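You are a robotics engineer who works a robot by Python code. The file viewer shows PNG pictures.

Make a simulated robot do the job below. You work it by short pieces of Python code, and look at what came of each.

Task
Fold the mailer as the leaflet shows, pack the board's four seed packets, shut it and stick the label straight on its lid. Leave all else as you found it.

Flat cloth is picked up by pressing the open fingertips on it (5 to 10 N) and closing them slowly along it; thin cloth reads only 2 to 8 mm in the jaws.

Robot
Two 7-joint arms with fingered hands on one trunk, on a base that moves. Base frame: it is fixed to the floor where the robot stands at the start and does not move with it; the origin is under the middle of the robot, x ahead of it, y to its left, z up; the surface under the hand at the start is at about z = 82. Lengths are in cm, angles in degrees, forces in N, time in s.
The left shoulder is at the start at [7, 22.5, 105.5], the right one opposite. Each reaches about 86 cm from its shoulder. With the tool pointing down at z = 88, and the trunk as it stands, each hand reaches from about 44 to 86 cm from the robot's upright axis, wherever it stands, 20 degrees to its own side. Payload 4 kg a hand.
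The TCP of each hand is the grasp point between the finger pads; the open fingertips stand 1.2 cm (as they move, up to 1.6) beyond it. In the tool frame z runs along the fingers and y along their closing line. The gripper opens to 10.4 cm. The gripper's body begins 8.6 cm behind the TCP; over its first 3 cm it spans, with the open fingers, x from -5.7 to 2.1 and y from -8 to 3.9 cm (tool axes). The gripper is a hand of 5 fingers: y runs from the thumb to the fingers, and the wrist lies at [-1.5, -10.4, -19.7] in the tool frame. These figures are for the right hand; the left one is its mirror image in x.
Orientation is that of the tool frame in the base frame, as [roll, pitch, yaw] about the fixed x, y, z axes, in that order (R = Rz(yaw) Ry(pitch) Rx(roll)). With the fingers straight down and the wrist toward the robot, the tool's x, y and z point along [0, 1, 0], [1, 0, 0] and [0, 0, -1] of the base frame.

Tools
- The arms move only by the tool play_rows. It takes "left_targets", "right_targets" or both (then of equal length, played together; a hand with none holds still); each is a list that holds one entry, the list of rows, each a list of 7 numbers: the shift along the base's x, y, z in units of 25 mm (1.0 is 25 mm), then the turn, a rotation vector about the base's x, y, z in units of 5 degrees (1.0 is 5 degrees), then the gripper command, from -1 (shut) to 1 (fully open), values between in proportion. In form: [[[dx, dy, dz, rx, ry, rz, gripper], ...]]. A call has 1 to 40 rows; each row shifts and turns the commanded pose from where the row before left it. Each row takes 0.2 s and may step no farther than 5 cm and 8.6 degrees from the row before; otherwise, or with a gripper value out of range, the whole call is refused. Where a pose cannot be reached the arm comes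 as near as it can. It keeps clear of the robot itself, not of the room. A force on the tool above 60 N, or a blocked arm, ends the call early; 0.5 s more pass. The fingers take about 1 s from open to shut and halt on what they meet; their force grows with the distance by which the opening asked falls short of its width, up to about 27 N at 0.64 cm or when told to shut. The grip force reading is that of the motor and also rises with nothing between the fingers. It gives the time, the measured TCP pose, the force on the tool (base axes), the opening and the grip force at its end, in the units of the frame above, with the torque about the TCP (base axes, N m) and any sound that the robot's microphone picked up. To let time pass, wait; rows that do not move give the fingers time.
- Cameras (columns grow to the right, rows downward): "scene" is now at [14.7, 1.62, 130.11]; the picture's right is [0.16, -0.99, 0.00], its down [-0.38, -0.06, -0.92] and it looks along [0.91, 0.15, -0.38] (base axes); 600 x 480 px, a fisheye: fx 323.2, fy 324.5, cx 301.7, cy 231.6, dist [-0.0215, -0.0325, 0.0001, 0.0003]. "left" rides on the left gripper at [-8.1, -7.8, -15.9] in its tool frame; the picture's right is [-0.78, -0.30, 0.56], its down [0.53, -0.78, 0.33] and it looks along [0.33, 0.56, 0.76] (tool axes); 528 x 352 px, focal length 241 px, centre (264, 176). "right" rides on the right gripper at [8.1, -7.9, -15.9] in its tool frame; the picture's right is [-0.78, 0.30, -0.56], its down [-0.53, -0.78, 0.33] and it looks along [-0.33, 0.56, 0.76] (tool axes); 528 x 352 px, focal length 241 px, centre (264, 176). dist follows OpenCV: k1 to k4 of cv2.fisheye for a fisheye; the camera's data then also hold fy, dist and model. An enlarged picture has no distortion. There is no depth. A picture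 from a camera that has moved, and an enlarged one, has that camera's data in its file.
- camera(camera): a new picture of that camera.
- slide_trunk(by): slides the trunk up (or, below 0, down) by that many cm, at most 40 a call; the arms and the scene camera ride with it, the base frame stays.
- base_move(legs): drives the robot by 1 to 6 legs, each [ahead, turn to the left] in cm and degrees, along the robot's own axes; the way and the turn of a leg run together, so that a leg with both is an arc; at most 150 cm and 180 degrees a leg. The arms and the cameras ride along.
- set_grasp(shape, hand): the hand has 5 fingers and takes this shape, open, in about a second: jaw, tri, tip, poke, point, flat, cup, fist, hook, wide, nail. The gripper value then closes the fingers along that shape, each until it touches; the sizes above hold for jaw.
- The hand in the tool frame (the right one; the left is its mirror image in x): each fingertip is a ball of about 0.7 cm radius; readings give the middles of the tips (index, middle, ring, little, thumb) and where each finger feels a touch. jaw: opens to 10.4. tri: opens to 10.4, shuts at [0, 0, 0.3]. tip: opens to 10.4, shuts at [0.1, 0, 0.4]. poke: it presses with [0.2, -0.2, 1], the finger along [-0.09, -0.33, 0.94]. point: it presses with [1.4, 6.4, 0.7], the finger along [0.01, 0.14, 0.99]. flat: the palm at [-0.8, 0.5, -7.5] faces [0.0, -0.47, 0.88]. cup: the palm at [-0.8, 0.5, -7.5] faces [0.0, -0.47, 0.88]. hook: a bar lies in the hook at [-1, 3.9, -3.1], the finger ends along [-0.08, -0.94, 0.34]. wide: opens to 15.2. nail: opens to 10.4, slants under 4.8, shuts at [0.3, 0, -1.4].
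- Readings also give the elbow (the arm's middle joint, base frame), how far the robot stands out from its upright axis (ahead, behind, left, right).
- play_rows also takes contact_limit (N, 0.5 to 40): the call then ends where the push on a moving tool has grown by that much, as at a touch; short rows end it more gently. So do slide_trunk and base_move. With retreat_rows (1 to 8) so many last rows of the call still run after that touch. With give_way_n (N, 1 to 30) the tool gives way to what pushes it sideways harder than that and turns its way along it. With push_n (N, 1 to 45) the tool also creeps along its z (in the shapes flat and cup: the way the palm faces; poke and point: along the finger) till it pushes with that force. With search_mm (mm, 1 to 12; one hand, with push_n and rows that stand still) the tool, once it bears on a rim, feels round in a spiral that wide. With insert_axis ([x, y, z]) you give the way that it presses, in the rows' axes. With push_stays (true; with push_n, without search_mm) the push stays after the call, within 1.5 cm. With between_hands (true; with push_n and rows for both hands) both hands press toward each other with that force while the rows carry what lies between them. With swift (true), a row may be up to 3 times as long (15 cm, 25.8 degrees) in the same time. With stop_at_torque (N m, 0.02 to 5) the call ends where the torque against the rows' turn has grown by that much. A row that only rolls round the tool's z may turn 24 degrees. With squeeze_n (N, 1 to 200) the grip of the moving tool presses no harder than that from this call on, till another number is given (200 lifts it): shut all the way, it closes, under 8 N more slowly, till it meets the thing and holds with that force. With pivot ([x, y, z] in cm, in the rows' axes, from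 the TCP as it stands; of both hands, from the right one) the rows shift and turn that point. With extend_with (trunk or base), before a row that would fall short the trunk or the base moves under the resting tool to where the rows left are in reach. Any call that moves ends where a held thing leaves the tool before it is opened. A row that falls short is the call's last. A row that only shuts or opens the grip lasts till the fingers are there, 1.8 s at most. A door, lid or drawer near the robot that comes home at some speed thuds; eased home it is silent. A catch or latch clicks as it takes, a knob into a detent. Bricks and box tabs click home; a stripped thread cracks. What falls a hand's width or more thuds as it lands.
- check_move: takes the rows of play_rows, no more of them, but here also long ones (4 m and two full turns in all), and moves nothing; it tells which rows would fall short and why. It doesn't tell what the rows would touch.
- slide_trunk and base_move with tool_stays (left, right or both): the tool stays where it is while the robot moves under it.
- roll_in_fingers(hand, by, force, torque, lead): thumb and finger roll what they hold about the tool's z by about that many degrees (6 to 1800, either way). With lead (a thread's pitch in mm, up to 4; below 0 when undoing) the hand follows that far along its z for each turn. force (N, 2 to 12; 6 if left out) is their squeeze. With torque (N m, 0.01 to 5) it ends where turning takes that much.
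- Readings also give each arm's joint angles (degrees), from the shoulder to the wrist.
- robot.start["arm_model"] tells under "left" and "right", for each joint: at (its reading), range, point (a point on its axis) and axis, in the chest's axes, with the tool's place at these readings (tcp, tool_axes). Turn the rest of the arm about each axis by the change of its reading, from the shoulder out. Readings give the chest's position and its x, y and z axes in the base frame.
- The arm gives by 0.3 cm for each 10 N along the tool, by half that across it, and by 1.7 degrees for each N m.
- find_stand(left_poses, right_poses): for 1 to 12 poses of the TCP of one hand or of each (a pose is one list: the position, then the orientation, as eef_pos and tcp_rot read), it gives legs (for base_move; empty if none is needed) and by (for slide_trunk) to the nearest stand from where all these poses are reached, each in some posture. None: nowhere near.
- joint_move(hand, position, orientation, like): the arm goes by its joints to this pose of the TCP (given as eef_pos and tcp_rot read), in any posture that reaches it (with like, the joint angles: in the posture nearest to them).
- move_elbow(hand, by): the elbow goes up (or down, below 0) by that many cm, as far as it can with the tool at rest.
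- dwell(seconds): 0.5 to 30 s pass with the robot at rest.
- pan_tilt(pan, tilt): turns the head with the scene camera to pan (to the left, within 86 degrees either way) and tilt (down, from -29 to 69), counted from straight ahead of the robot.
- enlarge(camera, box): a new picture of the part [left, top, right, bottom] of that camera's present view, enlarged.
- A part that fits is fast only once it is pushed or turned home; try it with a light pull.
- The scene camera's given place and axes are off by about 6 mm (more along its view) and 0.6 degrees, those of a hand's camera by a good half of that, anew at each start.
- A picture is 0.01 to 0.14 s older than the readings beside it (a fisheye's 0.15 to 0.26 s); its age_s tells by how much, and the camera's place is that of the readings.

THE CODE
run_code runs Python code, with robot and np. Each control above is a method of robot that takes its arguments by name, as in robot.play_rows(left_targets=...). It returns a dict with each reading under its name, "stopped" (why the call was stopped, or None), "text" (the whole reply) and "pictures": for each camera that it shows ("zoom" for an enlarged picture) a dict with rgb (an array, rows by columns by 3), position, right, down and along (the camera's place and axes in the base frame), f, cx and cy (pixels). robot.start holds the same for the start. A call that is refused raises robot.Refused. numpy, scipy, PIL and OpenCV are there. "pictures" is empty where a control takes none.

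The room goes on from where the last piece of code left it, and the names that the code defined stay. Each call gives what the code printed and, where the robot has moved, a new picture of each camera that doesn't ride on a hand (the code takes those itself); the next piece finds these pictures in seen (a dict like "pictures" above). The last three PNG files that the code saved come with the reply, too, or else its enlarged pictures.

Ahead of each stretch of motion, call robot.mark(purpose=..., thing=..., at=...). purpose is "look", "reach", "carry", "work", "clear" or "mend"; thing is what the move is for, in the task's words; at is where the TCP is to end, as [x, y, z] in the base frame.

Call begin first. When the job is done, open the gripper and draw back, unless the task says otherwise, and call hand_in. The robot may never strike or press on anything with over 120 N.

Request:
begin()

```text
The code runs in /workdir/runs/start0.
t: 0.0
left_eef_pos: [45.16, 41.0, 100.1]
left_tcp_rot: [-179.9, 0.1, 89.9]
left_ft_force: [0.3, -0.5, -0.4]
left_torque: [0.03, 0.02, -0.03]
left_finger_gap: 10.35
left_grip_force: 0.0
left_shape: jaw
left_fingertips: [[-0.65, 5.77, 0.33], [1.09, 5.93, 0.34], [2.81, 5.99, 0.04], [4.27, 5.67, -1.95], [0.03, -5.87, 0.19]]
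left_joint angles: [40.2, 81.4, -7.2, 116.6, 80.5, -90.3, 27.3]
left_elbow: [11.88, 54.96, 103.02]
right_eef_pos: [61.19, 0.64, 102.18]
right_tcp_rot: [-179.8, 0.0, 90.1]
right_ft_force: [0.0, 0.5, -0.3]
right_torque: [-0.01, -0.01, 0.02]
right_finger_gap: 10.36
right_grip_force: 0.1
right_shape: jaw
right_fingertips: [[0.66, 5.77, 0.29], [-1.13, 5.96, 0.35], [-2.79, 5.97, -0.01], [-4.29, 5.67, -1.92], [-0.01, -5.91, 0.18]]
right_joint angles: [104.0, 13.4, -80.4, 80.7, -112.6, 90.1, -114.6]
right_elbow: [38.72, -28.31, 113.61]
trunk travel left (down, up): [-55.0, 39.0]
robot x, y, heading: [-0.37, 0.02, 0.0]
stands out: [68.7, 27.0, 62.2, 35.2]
chest position: [0.07, 0.0, 105.47]
chest axes: [[1.0, 0.0, -0.0002], [0.0, 1.0, -0.0002], [0.0002, 0.0002, 1.0]]
head pan, tilt: [9.4, 22.6]
at 0 s; pictures: scene
```

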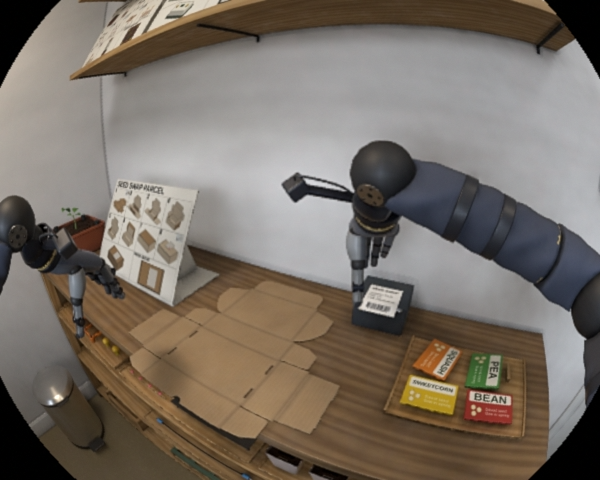

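```python
from PIL import Image
import json
print(robot.start.keys())
print({k:v for k,v in robot.start['pictures']['scene'].items() if k!='rgb'})
print(robot.start['arm_model'])
def save(p,name,scale=1):
    im=Image.fromarray(p['rgb'])
    if scale!=1: im=im.resize((int(im.width*scale),int(im.height*scale)),Image.LANCZOS)
    im.save(name)
r=robot.enlarge(camera='scene',box=[90,170,210,310]); print(r['text']); z1=r['pictures']['zoom']; save(z1,'z1.png')
r=robot.enlarge(camera='scene',box=[120,260,360,460]); z2=r['pictures']['zoom']; save(z2,'z2.png')
r=robot.enlarge(camera='scene',box=[340,260,550,450]); z3=r['pictures']['zoom']; save(z3,'z3.png')
print({k:v for k,v in z2.items() if k!='rgb'}, z2['rgb'].shape)
```

```text
dict_keys(['stopped', 'text', 't', 'left_eef_pos', 'left_tcp_rot', 'left_ft_force', 'left_torque', 'left_finger_gap', 'left_grip_force', 'left_shape', 'left_fingertips', 'left_joint angles', 'left_elbow', 'right_eef_pos', 'right_tcp_rot', 'right_ft_force', 'right_torque', 'right_finger_gap', 'right_grip_force', 'right_shape', 'right_fingertips', 'right_joint angles', 'right_elbow', 'trunk travel left (down, up)', 'robot x, y, heading', 'stands out', 'chest position', 'chest axes', 'head pan, tilt', 'pictures', 'arm_model'])
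{'position': array([ 14.7 ,   1.62, 130.11]), 'right': array([ 1.631e-01, -9.866e-01,  2.000e-04]), 'down': array([-0.3796, -0.0629, -0.923 ]), 'along': array([ 0.9107,  0.1505, -0.3847]), 'f': 323.2, 'cx': 301.7, 'cy': 231.6, 'fy': 324.5, 'dist': array([-0.0215, -0.0325,  0.0001,  0.0003]), 'model': 'fisheye', 'age_s': 0.204}
{'left': {'at': [40.19, 81.41, -7.2, 116.55, 80.53, -90.32, 27.33], 'range': [[-66.0, 170.0], [-23.0, 147.0], [-147.0, 147.0], [2.0, 144.0], [-164.0, 164.0], [-115.0, 115.0], [-172.0, 172.0]], 'point': [[6.98, 15.48, 0.01], [6.98, 22.48, 0.01], [7.94, 32.27, -1.12], [11.84, 55.07, -2.65], [19.77, 52.27, 2.98], [34.66, 42.6, 14.34], [37.97, 42.6, 9.95]], 'axis': [[0.0, -1.0, -0.0002], [0.7638, -0.0001, 0.6454], [-0.0964, -0.9888, 0.1139], [0.5374, -0.148, -0.8303], [-0.7064, 0.4589, -0.539], [-0.3661, -0.8885, -0.2767], [-0.6019, -0.0007, 0.7986]], 'slides': [False, False, False, False, False, False, False], 'tcp': [45.1, 41.11, -5.39], 'tool_axes': [[-0.0006, 1.0, 0.0004], [1.0, 0.0006, 0.0001], [0.0001, 0.0004, -1.0]]}, 'right': {'at': [104.03, 13.43, -80.43, 80.68, -112.6, 90.09, -114.63], 'range': [[-66.0, 170.0], [-23.0, 147.0], [-147.0, 147.0], [2.0, 144.0], [-164.0, 164.0], [-115.0, 115.0], [-172.0, 172.0]], 'point': [[6.98, -15.52, 0.0], [6.98, -22.52, 0.0], [16.32, -24.82, 2.34], [38.49, -28.27, 8.22], [43.59, -20.02, 11.12], [50.59, -0.86, 16.44], [53.9, -0.86, 12.04]], 'axis': [[0.0, -1.0, -0.0002], [0.2426, 0.0002, -0.9701], [0.9436, -0.2322, 0.2359], [-0.2766, -0.1618, 0.9473], [0.3323, 0.9088, 0.2523], [-0.7262, 0.4172, -0.5465], [0.6014, 0.0001, -0.799]], 'slides': [False, False, False, False, False, False, False], 'tcp': [61.02, 0.64, -3.29], 'tool_axes': [[0.0003, 1.0, 0.0004], [1.0, -0.0003, -0.0006], [-0.0006, 0.0004, -1.0]]}}
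3.50 times; it has an f, cx and cy of its own
{'position': array([ 14.7 ,   1.62, 130.11]), 'right': array([ 1.631e-01, -9.866e-01,  2.000e-04]), 'down': array([-0.3796, -0.0629, -0.923 ]), 'along': array([ 0.9107,  0.1505, -0.3847]), 'f': 551.8, 'cx': 474.1, 'cy': -21.5, 'age_s': 0.204} (600, 600, 3)
at 0 s; pictures: z1.png, z2.png, z3.png
```

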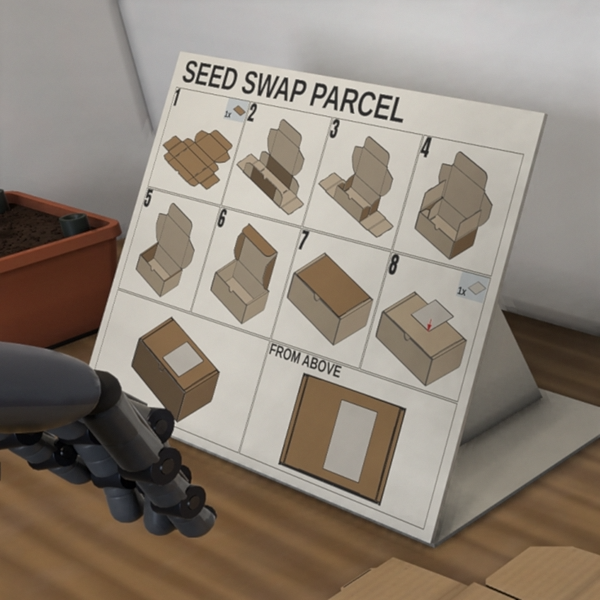

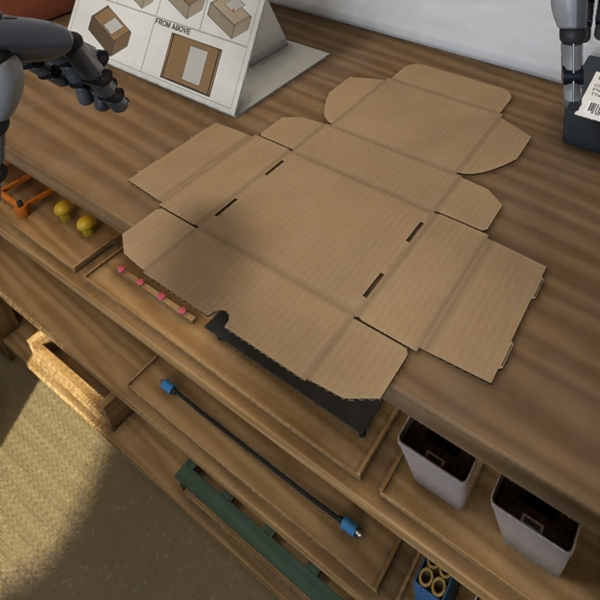

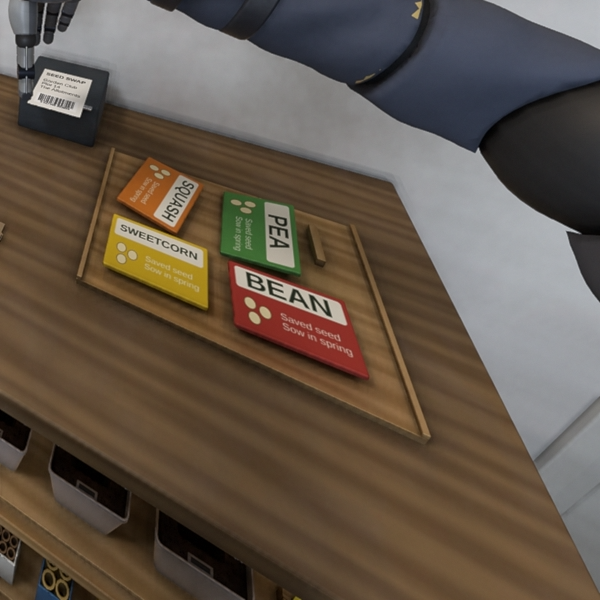

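```python
r=robot.enlarge(camera='scene',box=[108,185,158,250]); save(r['pictures']['zoom'],'z1.png',1.5); print(r['text'])
r=robot.enlarge(camera='scene',box=[135,190,195,265]); save(r['pictures']['zoom'],'z2.png',1.5)
r=robot.enlarge(camera='scene',box=[100,235,180,305]); save(r['pictures']['zoom'],'z3.png',1.5)
```

```text
6.93 times; it has an f, cx and cy of its own
at 0 s; pictures: z1.png, z2.png, z3.png
```

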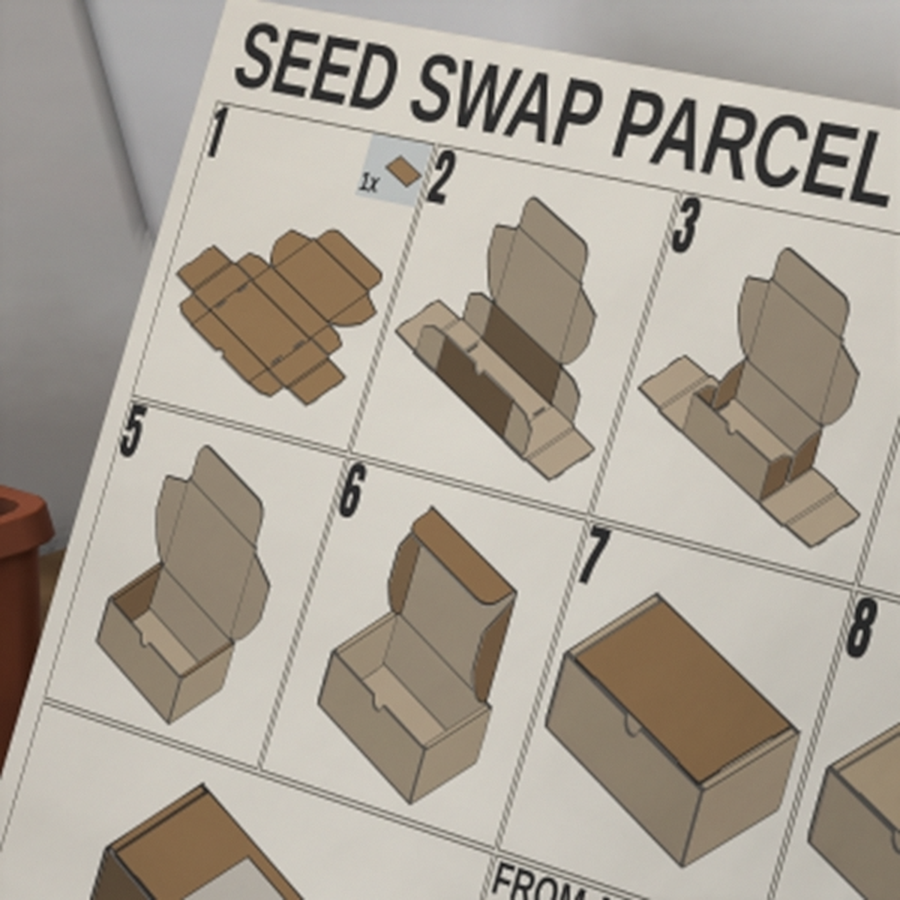

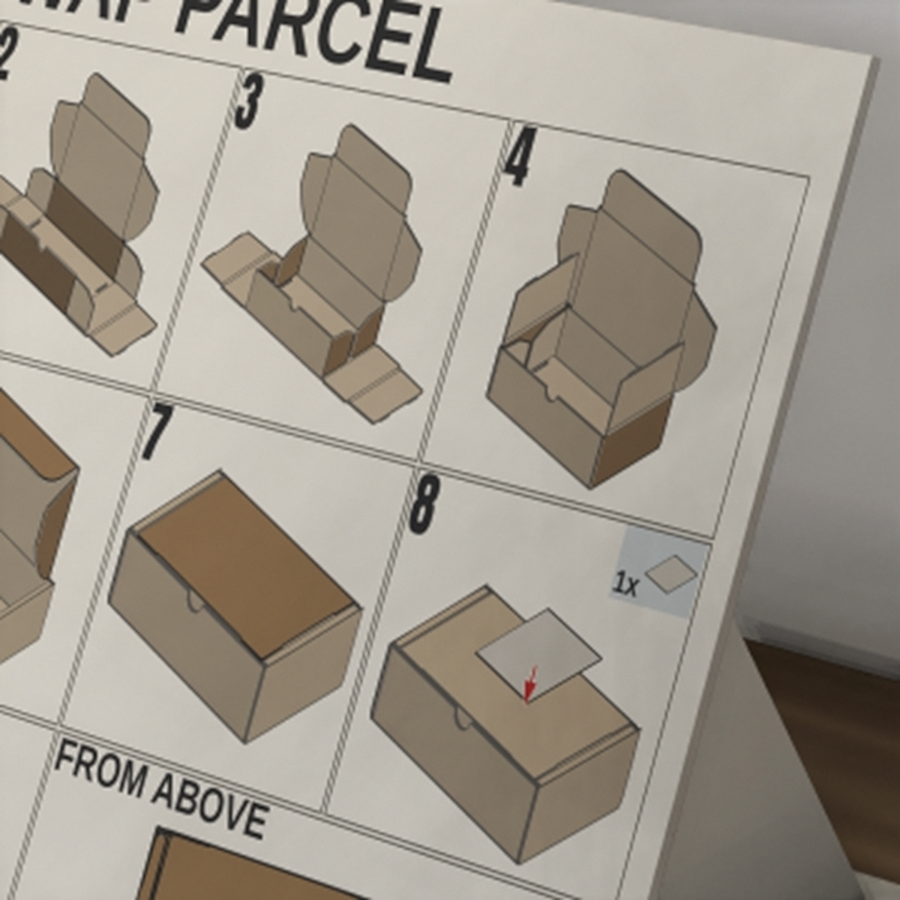

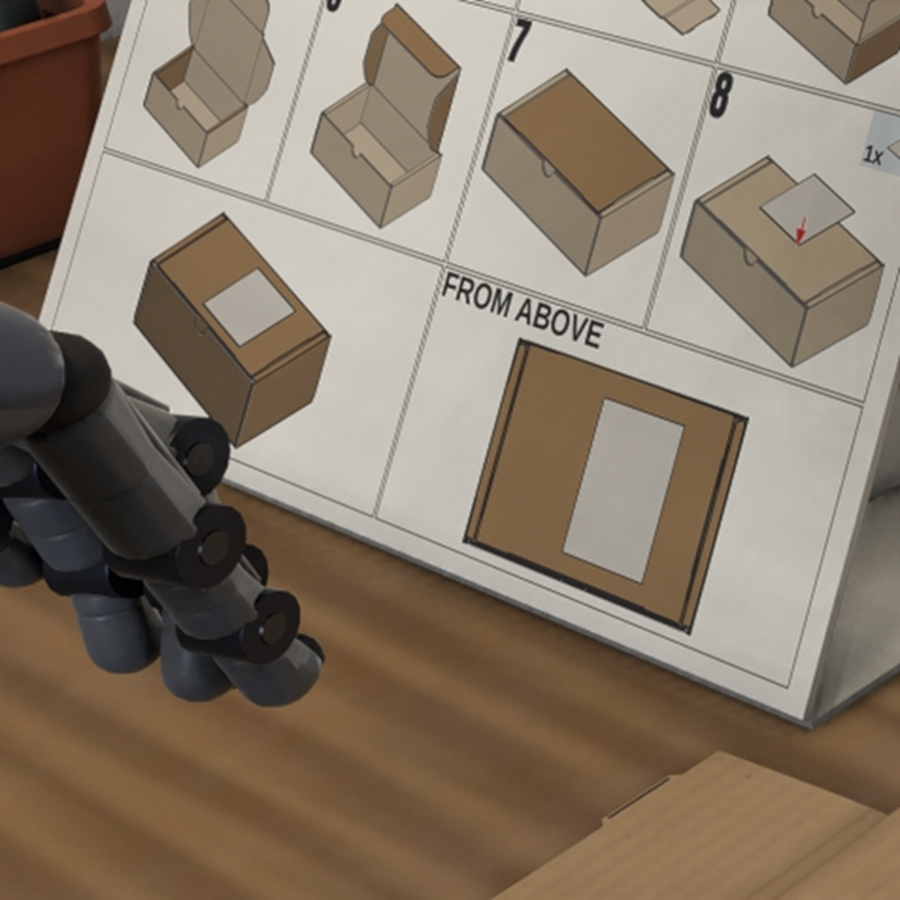

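```python
r=robot.camera(camera='left'); L0=r['pictures']['left']; save(L0,'l.png',2); print(r['text'])
r=robot.camera(camera='right'); R0=r['pictures']['right']; save(R0,'r.png',2)
r=robot.enlarge(camera='scene',box=[345,265,425,345]); ZL=r['pictures']['zoom'];save(ZL,'z3.png',1.5)
for p in (L0,R0): print({k:v for k,v in p.items() if k!='rgb'})
```

```text
taken
{'position': array([ 37.31,  32.88, 116.01]), 'right': array([-0.2947, -0.7774, -0.5557]), 'down': array([-0.779 ,  0.5324, -0.3315]), 'along': array([ 0.5534,  0.3352, -0.7625]), 'f': 241.2, 'cx': 264.0, 'cy': 176.0, 'age_s': 0.124}
{'position': array([ 53.38,   8.92, 117.93]), 'right': array([ 0.2948, -0.7766,  0.5567]), 'down': array([-0.7775, -0.5337, -0.3328]), 'along': array([ 0.5555, -0.3347, -0.7612]), 'f': 241.2, 'cx': 264.0, 'cy': 176.0, 'age_s': 0.111}
at 0 s; pictures: l.png, r.png, z3.png
```

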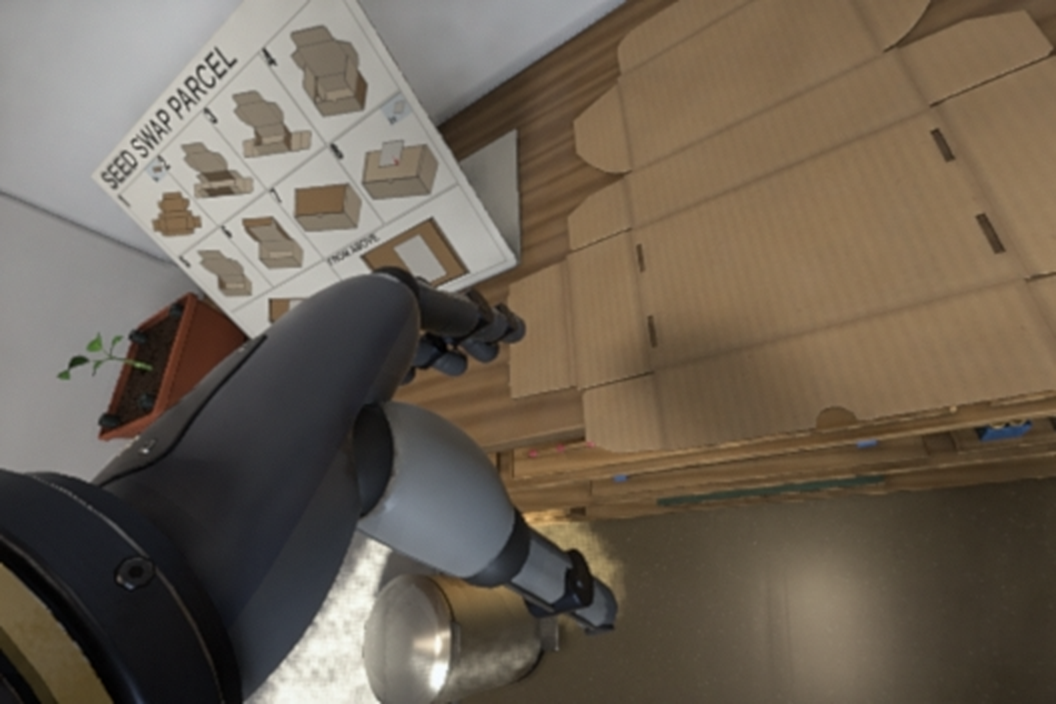

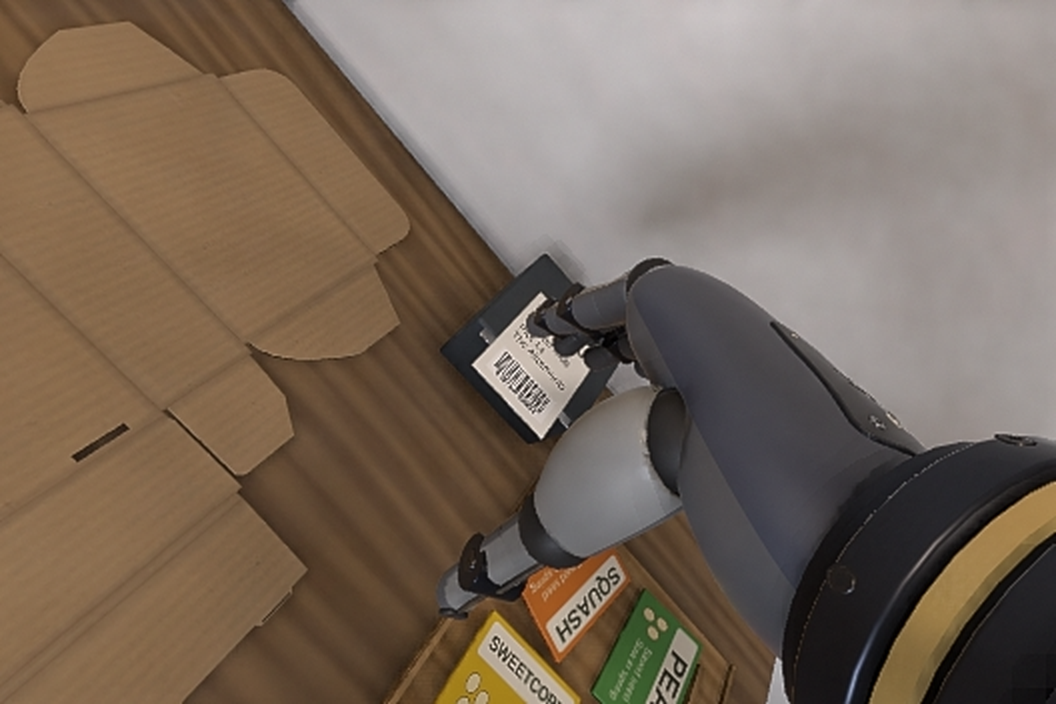

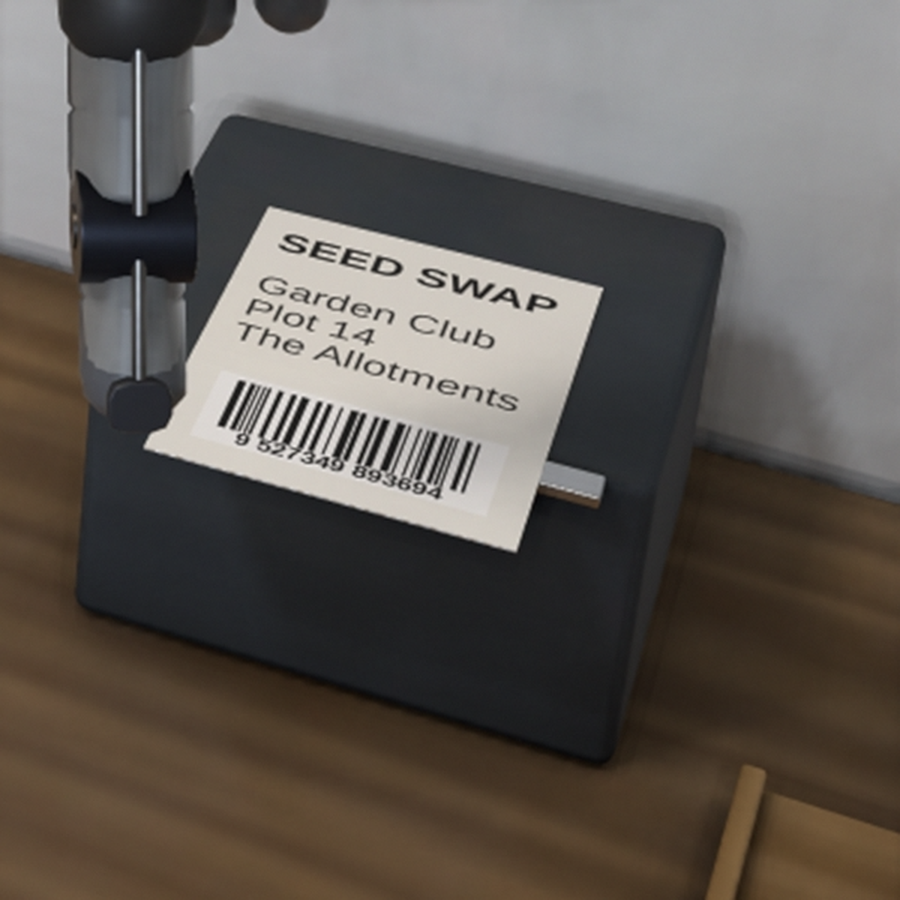

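```python
import cv2
from scipy.spatial.transform import Rotation as Rot
from PIL import ImageDraw
def proj(p,P):
    P=np.asarray(P,float); d=P-p['position']
    x=d@p['right']; y=d@p['down']; z=d@p['along']
    if p.get('model')=='fisheye':
        r=np.hypot(x,y); th=np.arctan2(r,z); k=p['dist']
        td=th*(1+k[0]*th**2+k[1]*th**4+k[2]*th**6+k[3]*th**8)
        s=td/np.maximum(r,1e-9)
        return np.stack([p['cx']+p['f']*x*s,p['cy']+p['fy']*y*s],-1)
    z=np.where(z>1e-3,z,np.nan)
    return np.stack([p['cx']+p['f']*x/z,p['cy']+p.get('fy',p['f'])*y/z],-1)
def ray(p,u,v):
    if p.get('model')=='fisheye':
        a=(u-p['cx'])/p['f']; b=(v-p['cy'])/p['fy']; td=np.hypot(a,b); k=p['dist']; th=td
        for _ in range(20): th=td/(1+k[0]*th**2+k[1]*th**4+k[2]*th**6+k[3]*th**8)
        s=np.tan(th)/max(td,1e-9); a*=s;b*=s
    else:
        a=(u-p['cx'])/p['f']; b=(v-p['cy'])/p.get('fy',p['f'])
    d=p['along']+a*p['right']+b*p['down']; return d/np.linalg.norm(d)
def onz(p,u,v,z):
    d=ray(p,u,v); return p['position']+d*(z-p['position'][2])/d[2]
def tri(*obs):
    A=np.zeros((3,3));b=np.zeros(3)
    for p,u,v in obs:
        d=ray(p,u,v); M=np.eye(3)-np.outer(d,d); A+=M;b+=M@p['position']
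    X=np.linalg.solve(A,b)
    return X,[float(np.linalg.norm(np.cross(X-p['position'],ray(p,u,v)))) for p,u,v in obs]
def topview(p,xr,yr,z,s=12,grid=5,name=None):
    xs=np.arange(xr[1],xr[0],-1/s); ys=np.arange(yr[1],yr[0],-1/s)
    X,Y=np.meshgrid(xs,ys,indexing='ij'); P=np.stack([X,Y,np.full_like(X,z)],-1)
    uv=np.nan_to_num(proj(p,P),nan=-10).astype(np.float32)
    im=Image.fromarray(cv2.remap(p['rgb'],uv[...,0],uv[...,1],cv2.INTER_CUBIC))
    d=ImageDraw.Draw(im,'RGBA')
    if grid:
        for x in np.arange(np.ceil(xr[0]/grid)*grid,xr[1],grid):
            r=(xr[1]-x)*s; d.line([(0,r),(im.width,r)],fill=(0,255,255,50)); d.text((2,r),f'{x:g}',fill=(255,255,0))
        for y in np.arange(np.ceil(yr[0]/grid)*grid,yr[1],grid):
            c=(yr[1]-y)*s; d.line([(c,0),(c,im.height)],fill=(0,255,255,50)); d.text((c,2),f'{y:g}',fill=(255,255,0))
    if name: im.save(name)
    return im
S0=robot.start['pictures']['scene']
topview(z2,(35,95),(-15,55),82,14,name='a.png')
topview(L0,(35,95),(-15,55),82,14,name='b.png')
topview(R0,(35,95),(-15,55),82,14,name='c.png')
```

```text
at 0 s; pictures: a.png, b.png, c.png
```

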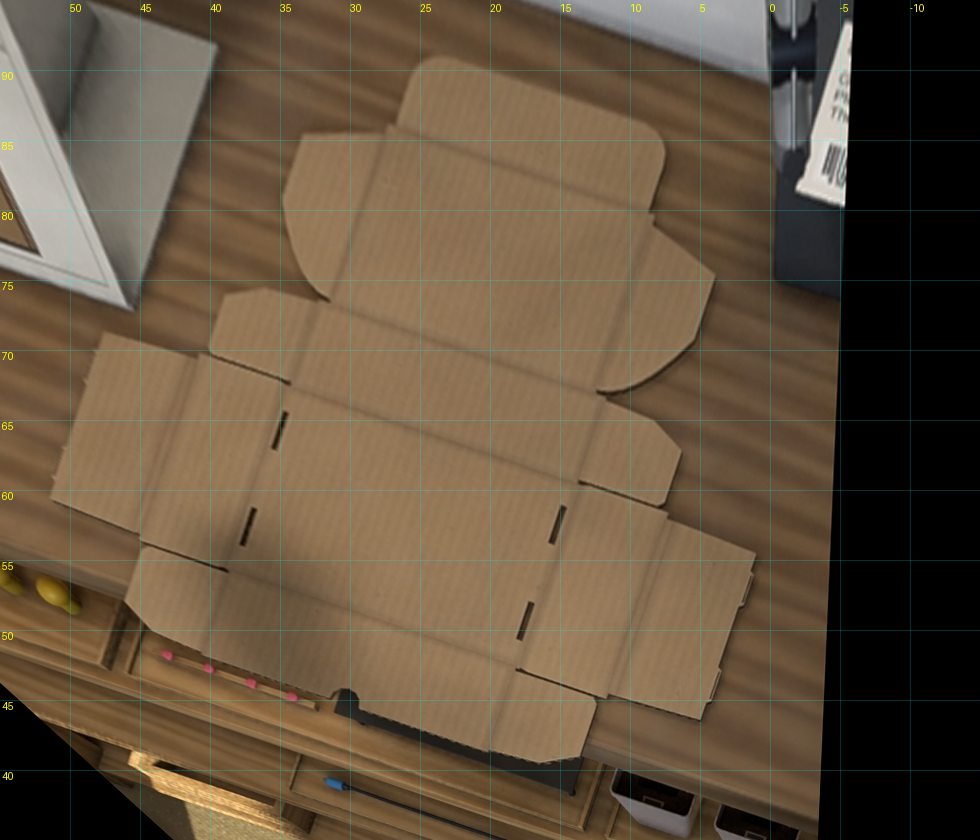

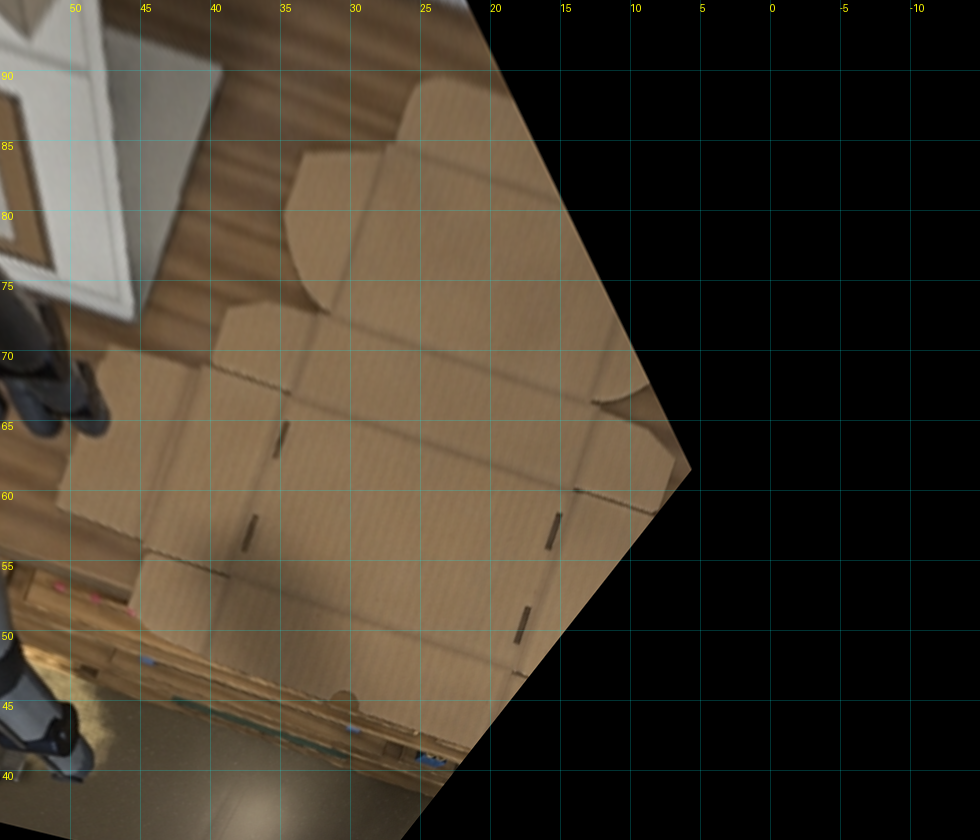

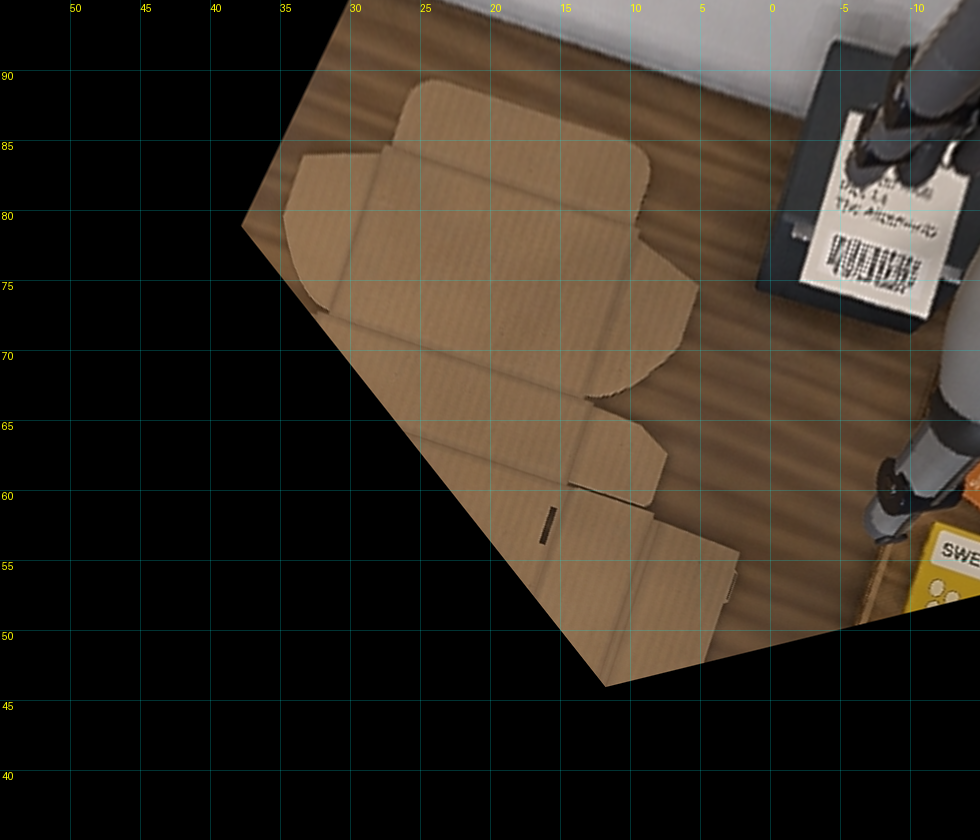

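```python
r=robot.enlarge(camera='scene',box=[250,350,350,450]); za=r['pictures']['zoom']; save(za,'a.png',1.6)
r=robot.enlarge(camera='scene',box=[245,275,345,375]); zb=r['pictures']['zoom']; save(zb,'b.png',1.6)
r=robot.enlarge(camera='scene',box=[120,285,230,395]); zc=r['pictures']['zoom']; save(zc,'c.png',1.6)
```

```text
at 0 s; pictures: a.png, b.png, c.png
```

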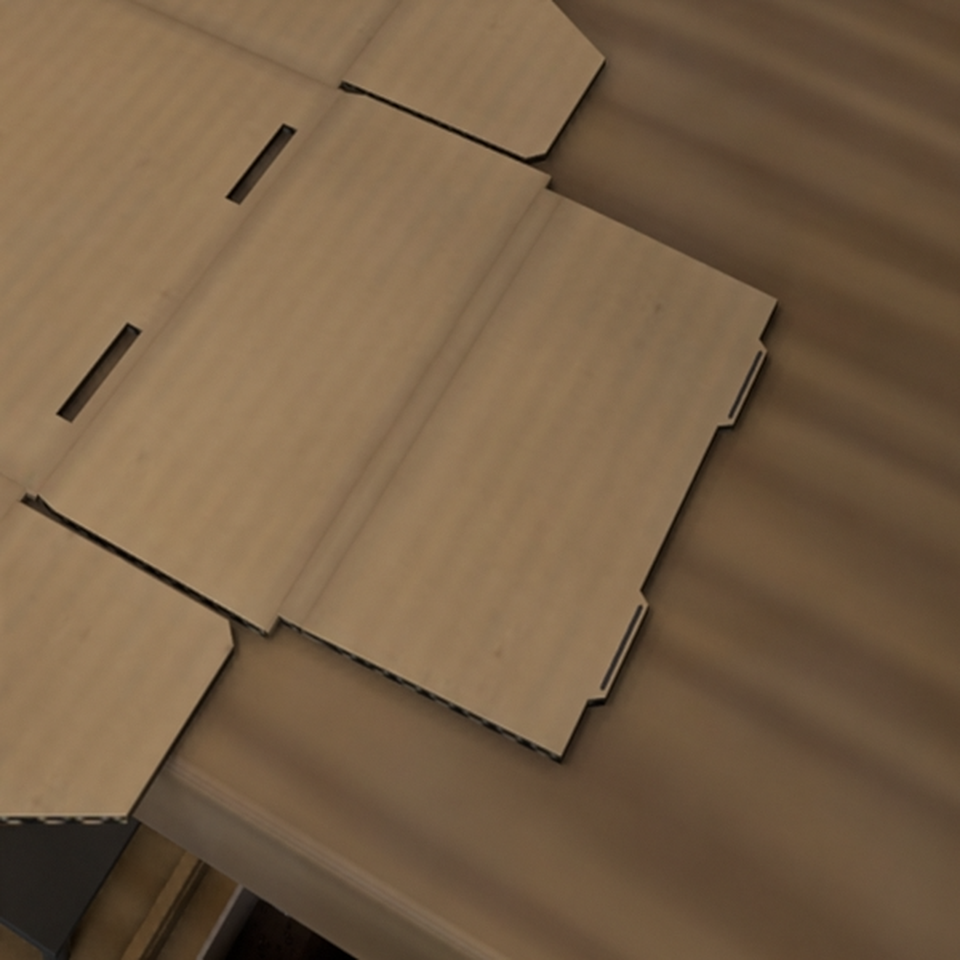

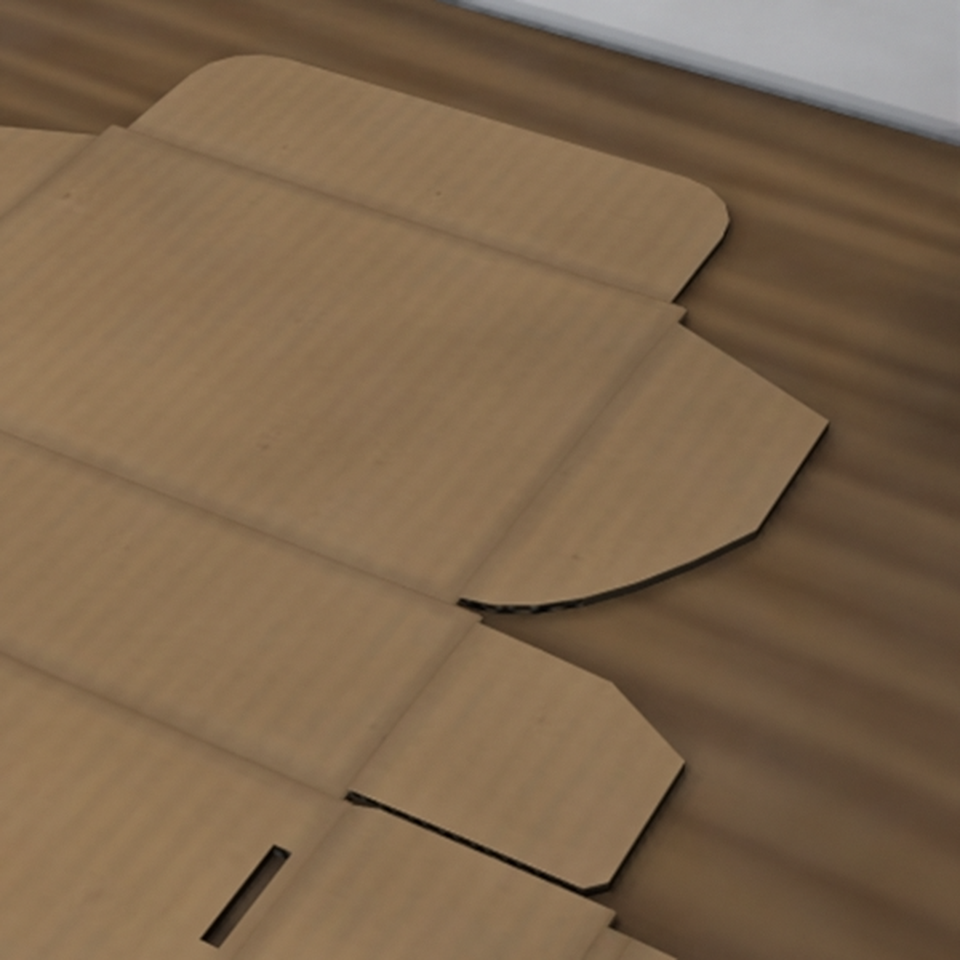

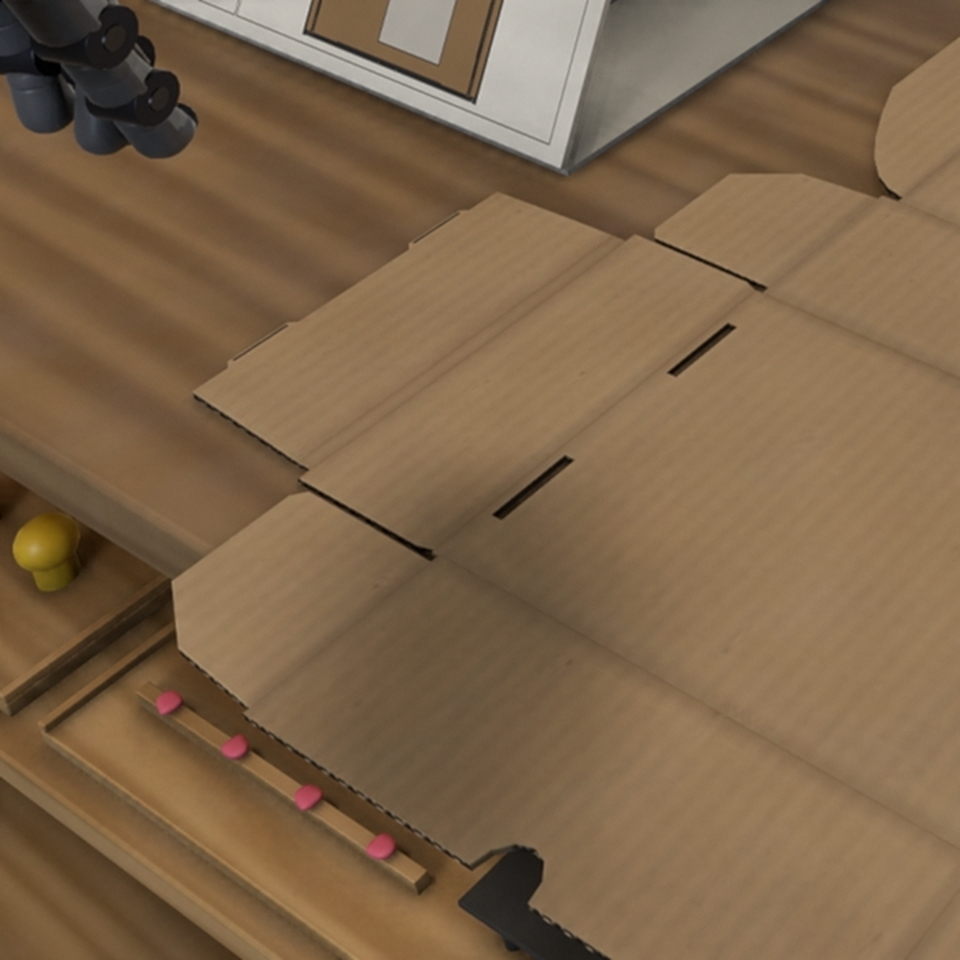

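```python
r=robot.enlarge(camera='right',box=[60,100,230,270]); zd=r['pictures']['zoom']; save(zd,'a.png',1.6)
r=robot.enlarge(camera='right',box=[40,200,190,350]); ze=r['pictures']['zoom']; save(ze,'b.png',1.6)
r=robot.enlarge(camera='left',box=[230,20,400,240]); zf=r['pictures']['zoom']; save(zf,'c.png',1.6)
```

```text
at 0 s; pictures: a.png, b.png, c.png
```

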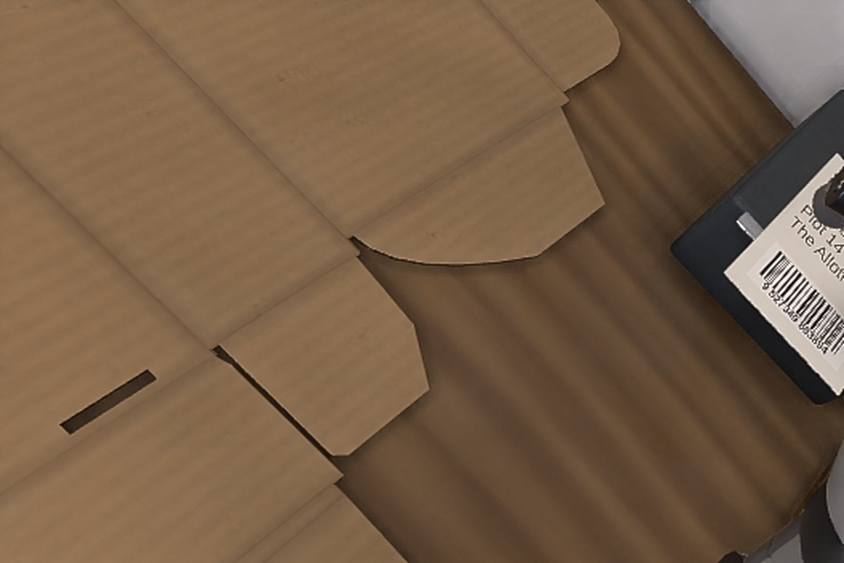

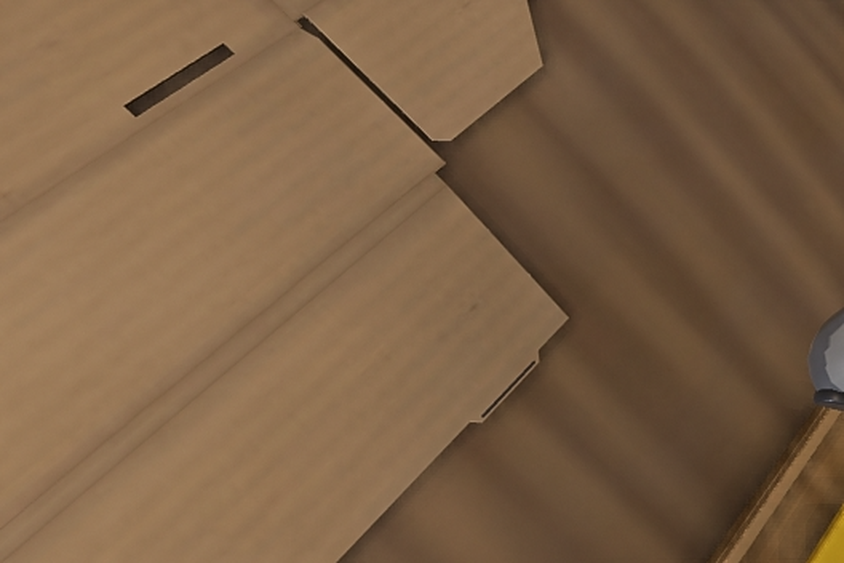

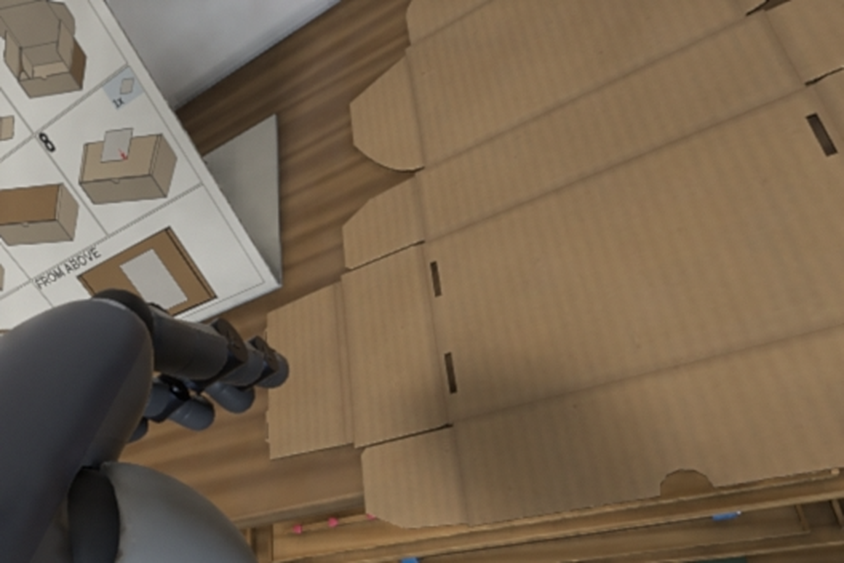

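```python
def planeview(p,O,ex,ey,xr,yr,s=12,grid=5,name=None,alpha=50):
    # picture: up = +ex, left = +ey
    xs=np.arange(xr[1],xr[0],-1/s); ys=np.arange(yr[1],yr[0],-1/s)
    X,Y=np.meshgrid(xs,ys,indexing='ij'); P=np.asarray(O)+X[...,None]*np.asarray(ex)+Y[...,None]*np.asarray(ey)
    uv=np.nan_to_num(proj(p,P),nan=-10).astype(np.float32)
    im=Image.fromarray(cv2.remap(p['rgb'],uv[...,0],uv[...,1],cv2.INTER_CUBIC))
    d=ImageDraw.Draw(im,'RGBA')
    if grid:
        for x in np.arange(np.ceil(xr[0]/grid)*grid,xr[1],grid):
            r=(xr[1]-x)*s; d.line([(0,r),(im.width,r)],fill=(0,255,255,alpha)); d.text((2,r),f'{x:g}',fill=(255,255,0))
        for y in np.arange(np.ceil(yr[0]/grid)*grid,yr[1],grid):
            c=(yr[1]-y)*s; d.line([(c,0),(c,im.height)],fill=(0,255,255,alpha)); d.text((c,2),f'{y:g}',fill=(255,255,0))
    if name: im.save(name)
    return im
def axes(a):
    a=np.radians(a); return np.array([np.cos(a),np.sin(a),0]),np.array([-np.sin(a),np.cos(a),0])
eu,ev=axes(-18.5)
O=np.array([57.3,26.2,82.3])
planeview(z2,O,eu,ev,(-20,40),(-30,30),18,2,'a.png',30)
planeview(L0,O,eu,ev,(-20,40),(-30,30),18,2,'b.png',30)
planeview(S0,O,eu,ev,(-25,50),(-85,55),9,5,'c.png',40)
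```

```text
at 0 s; pictures: a.png, b.png, c.png
```

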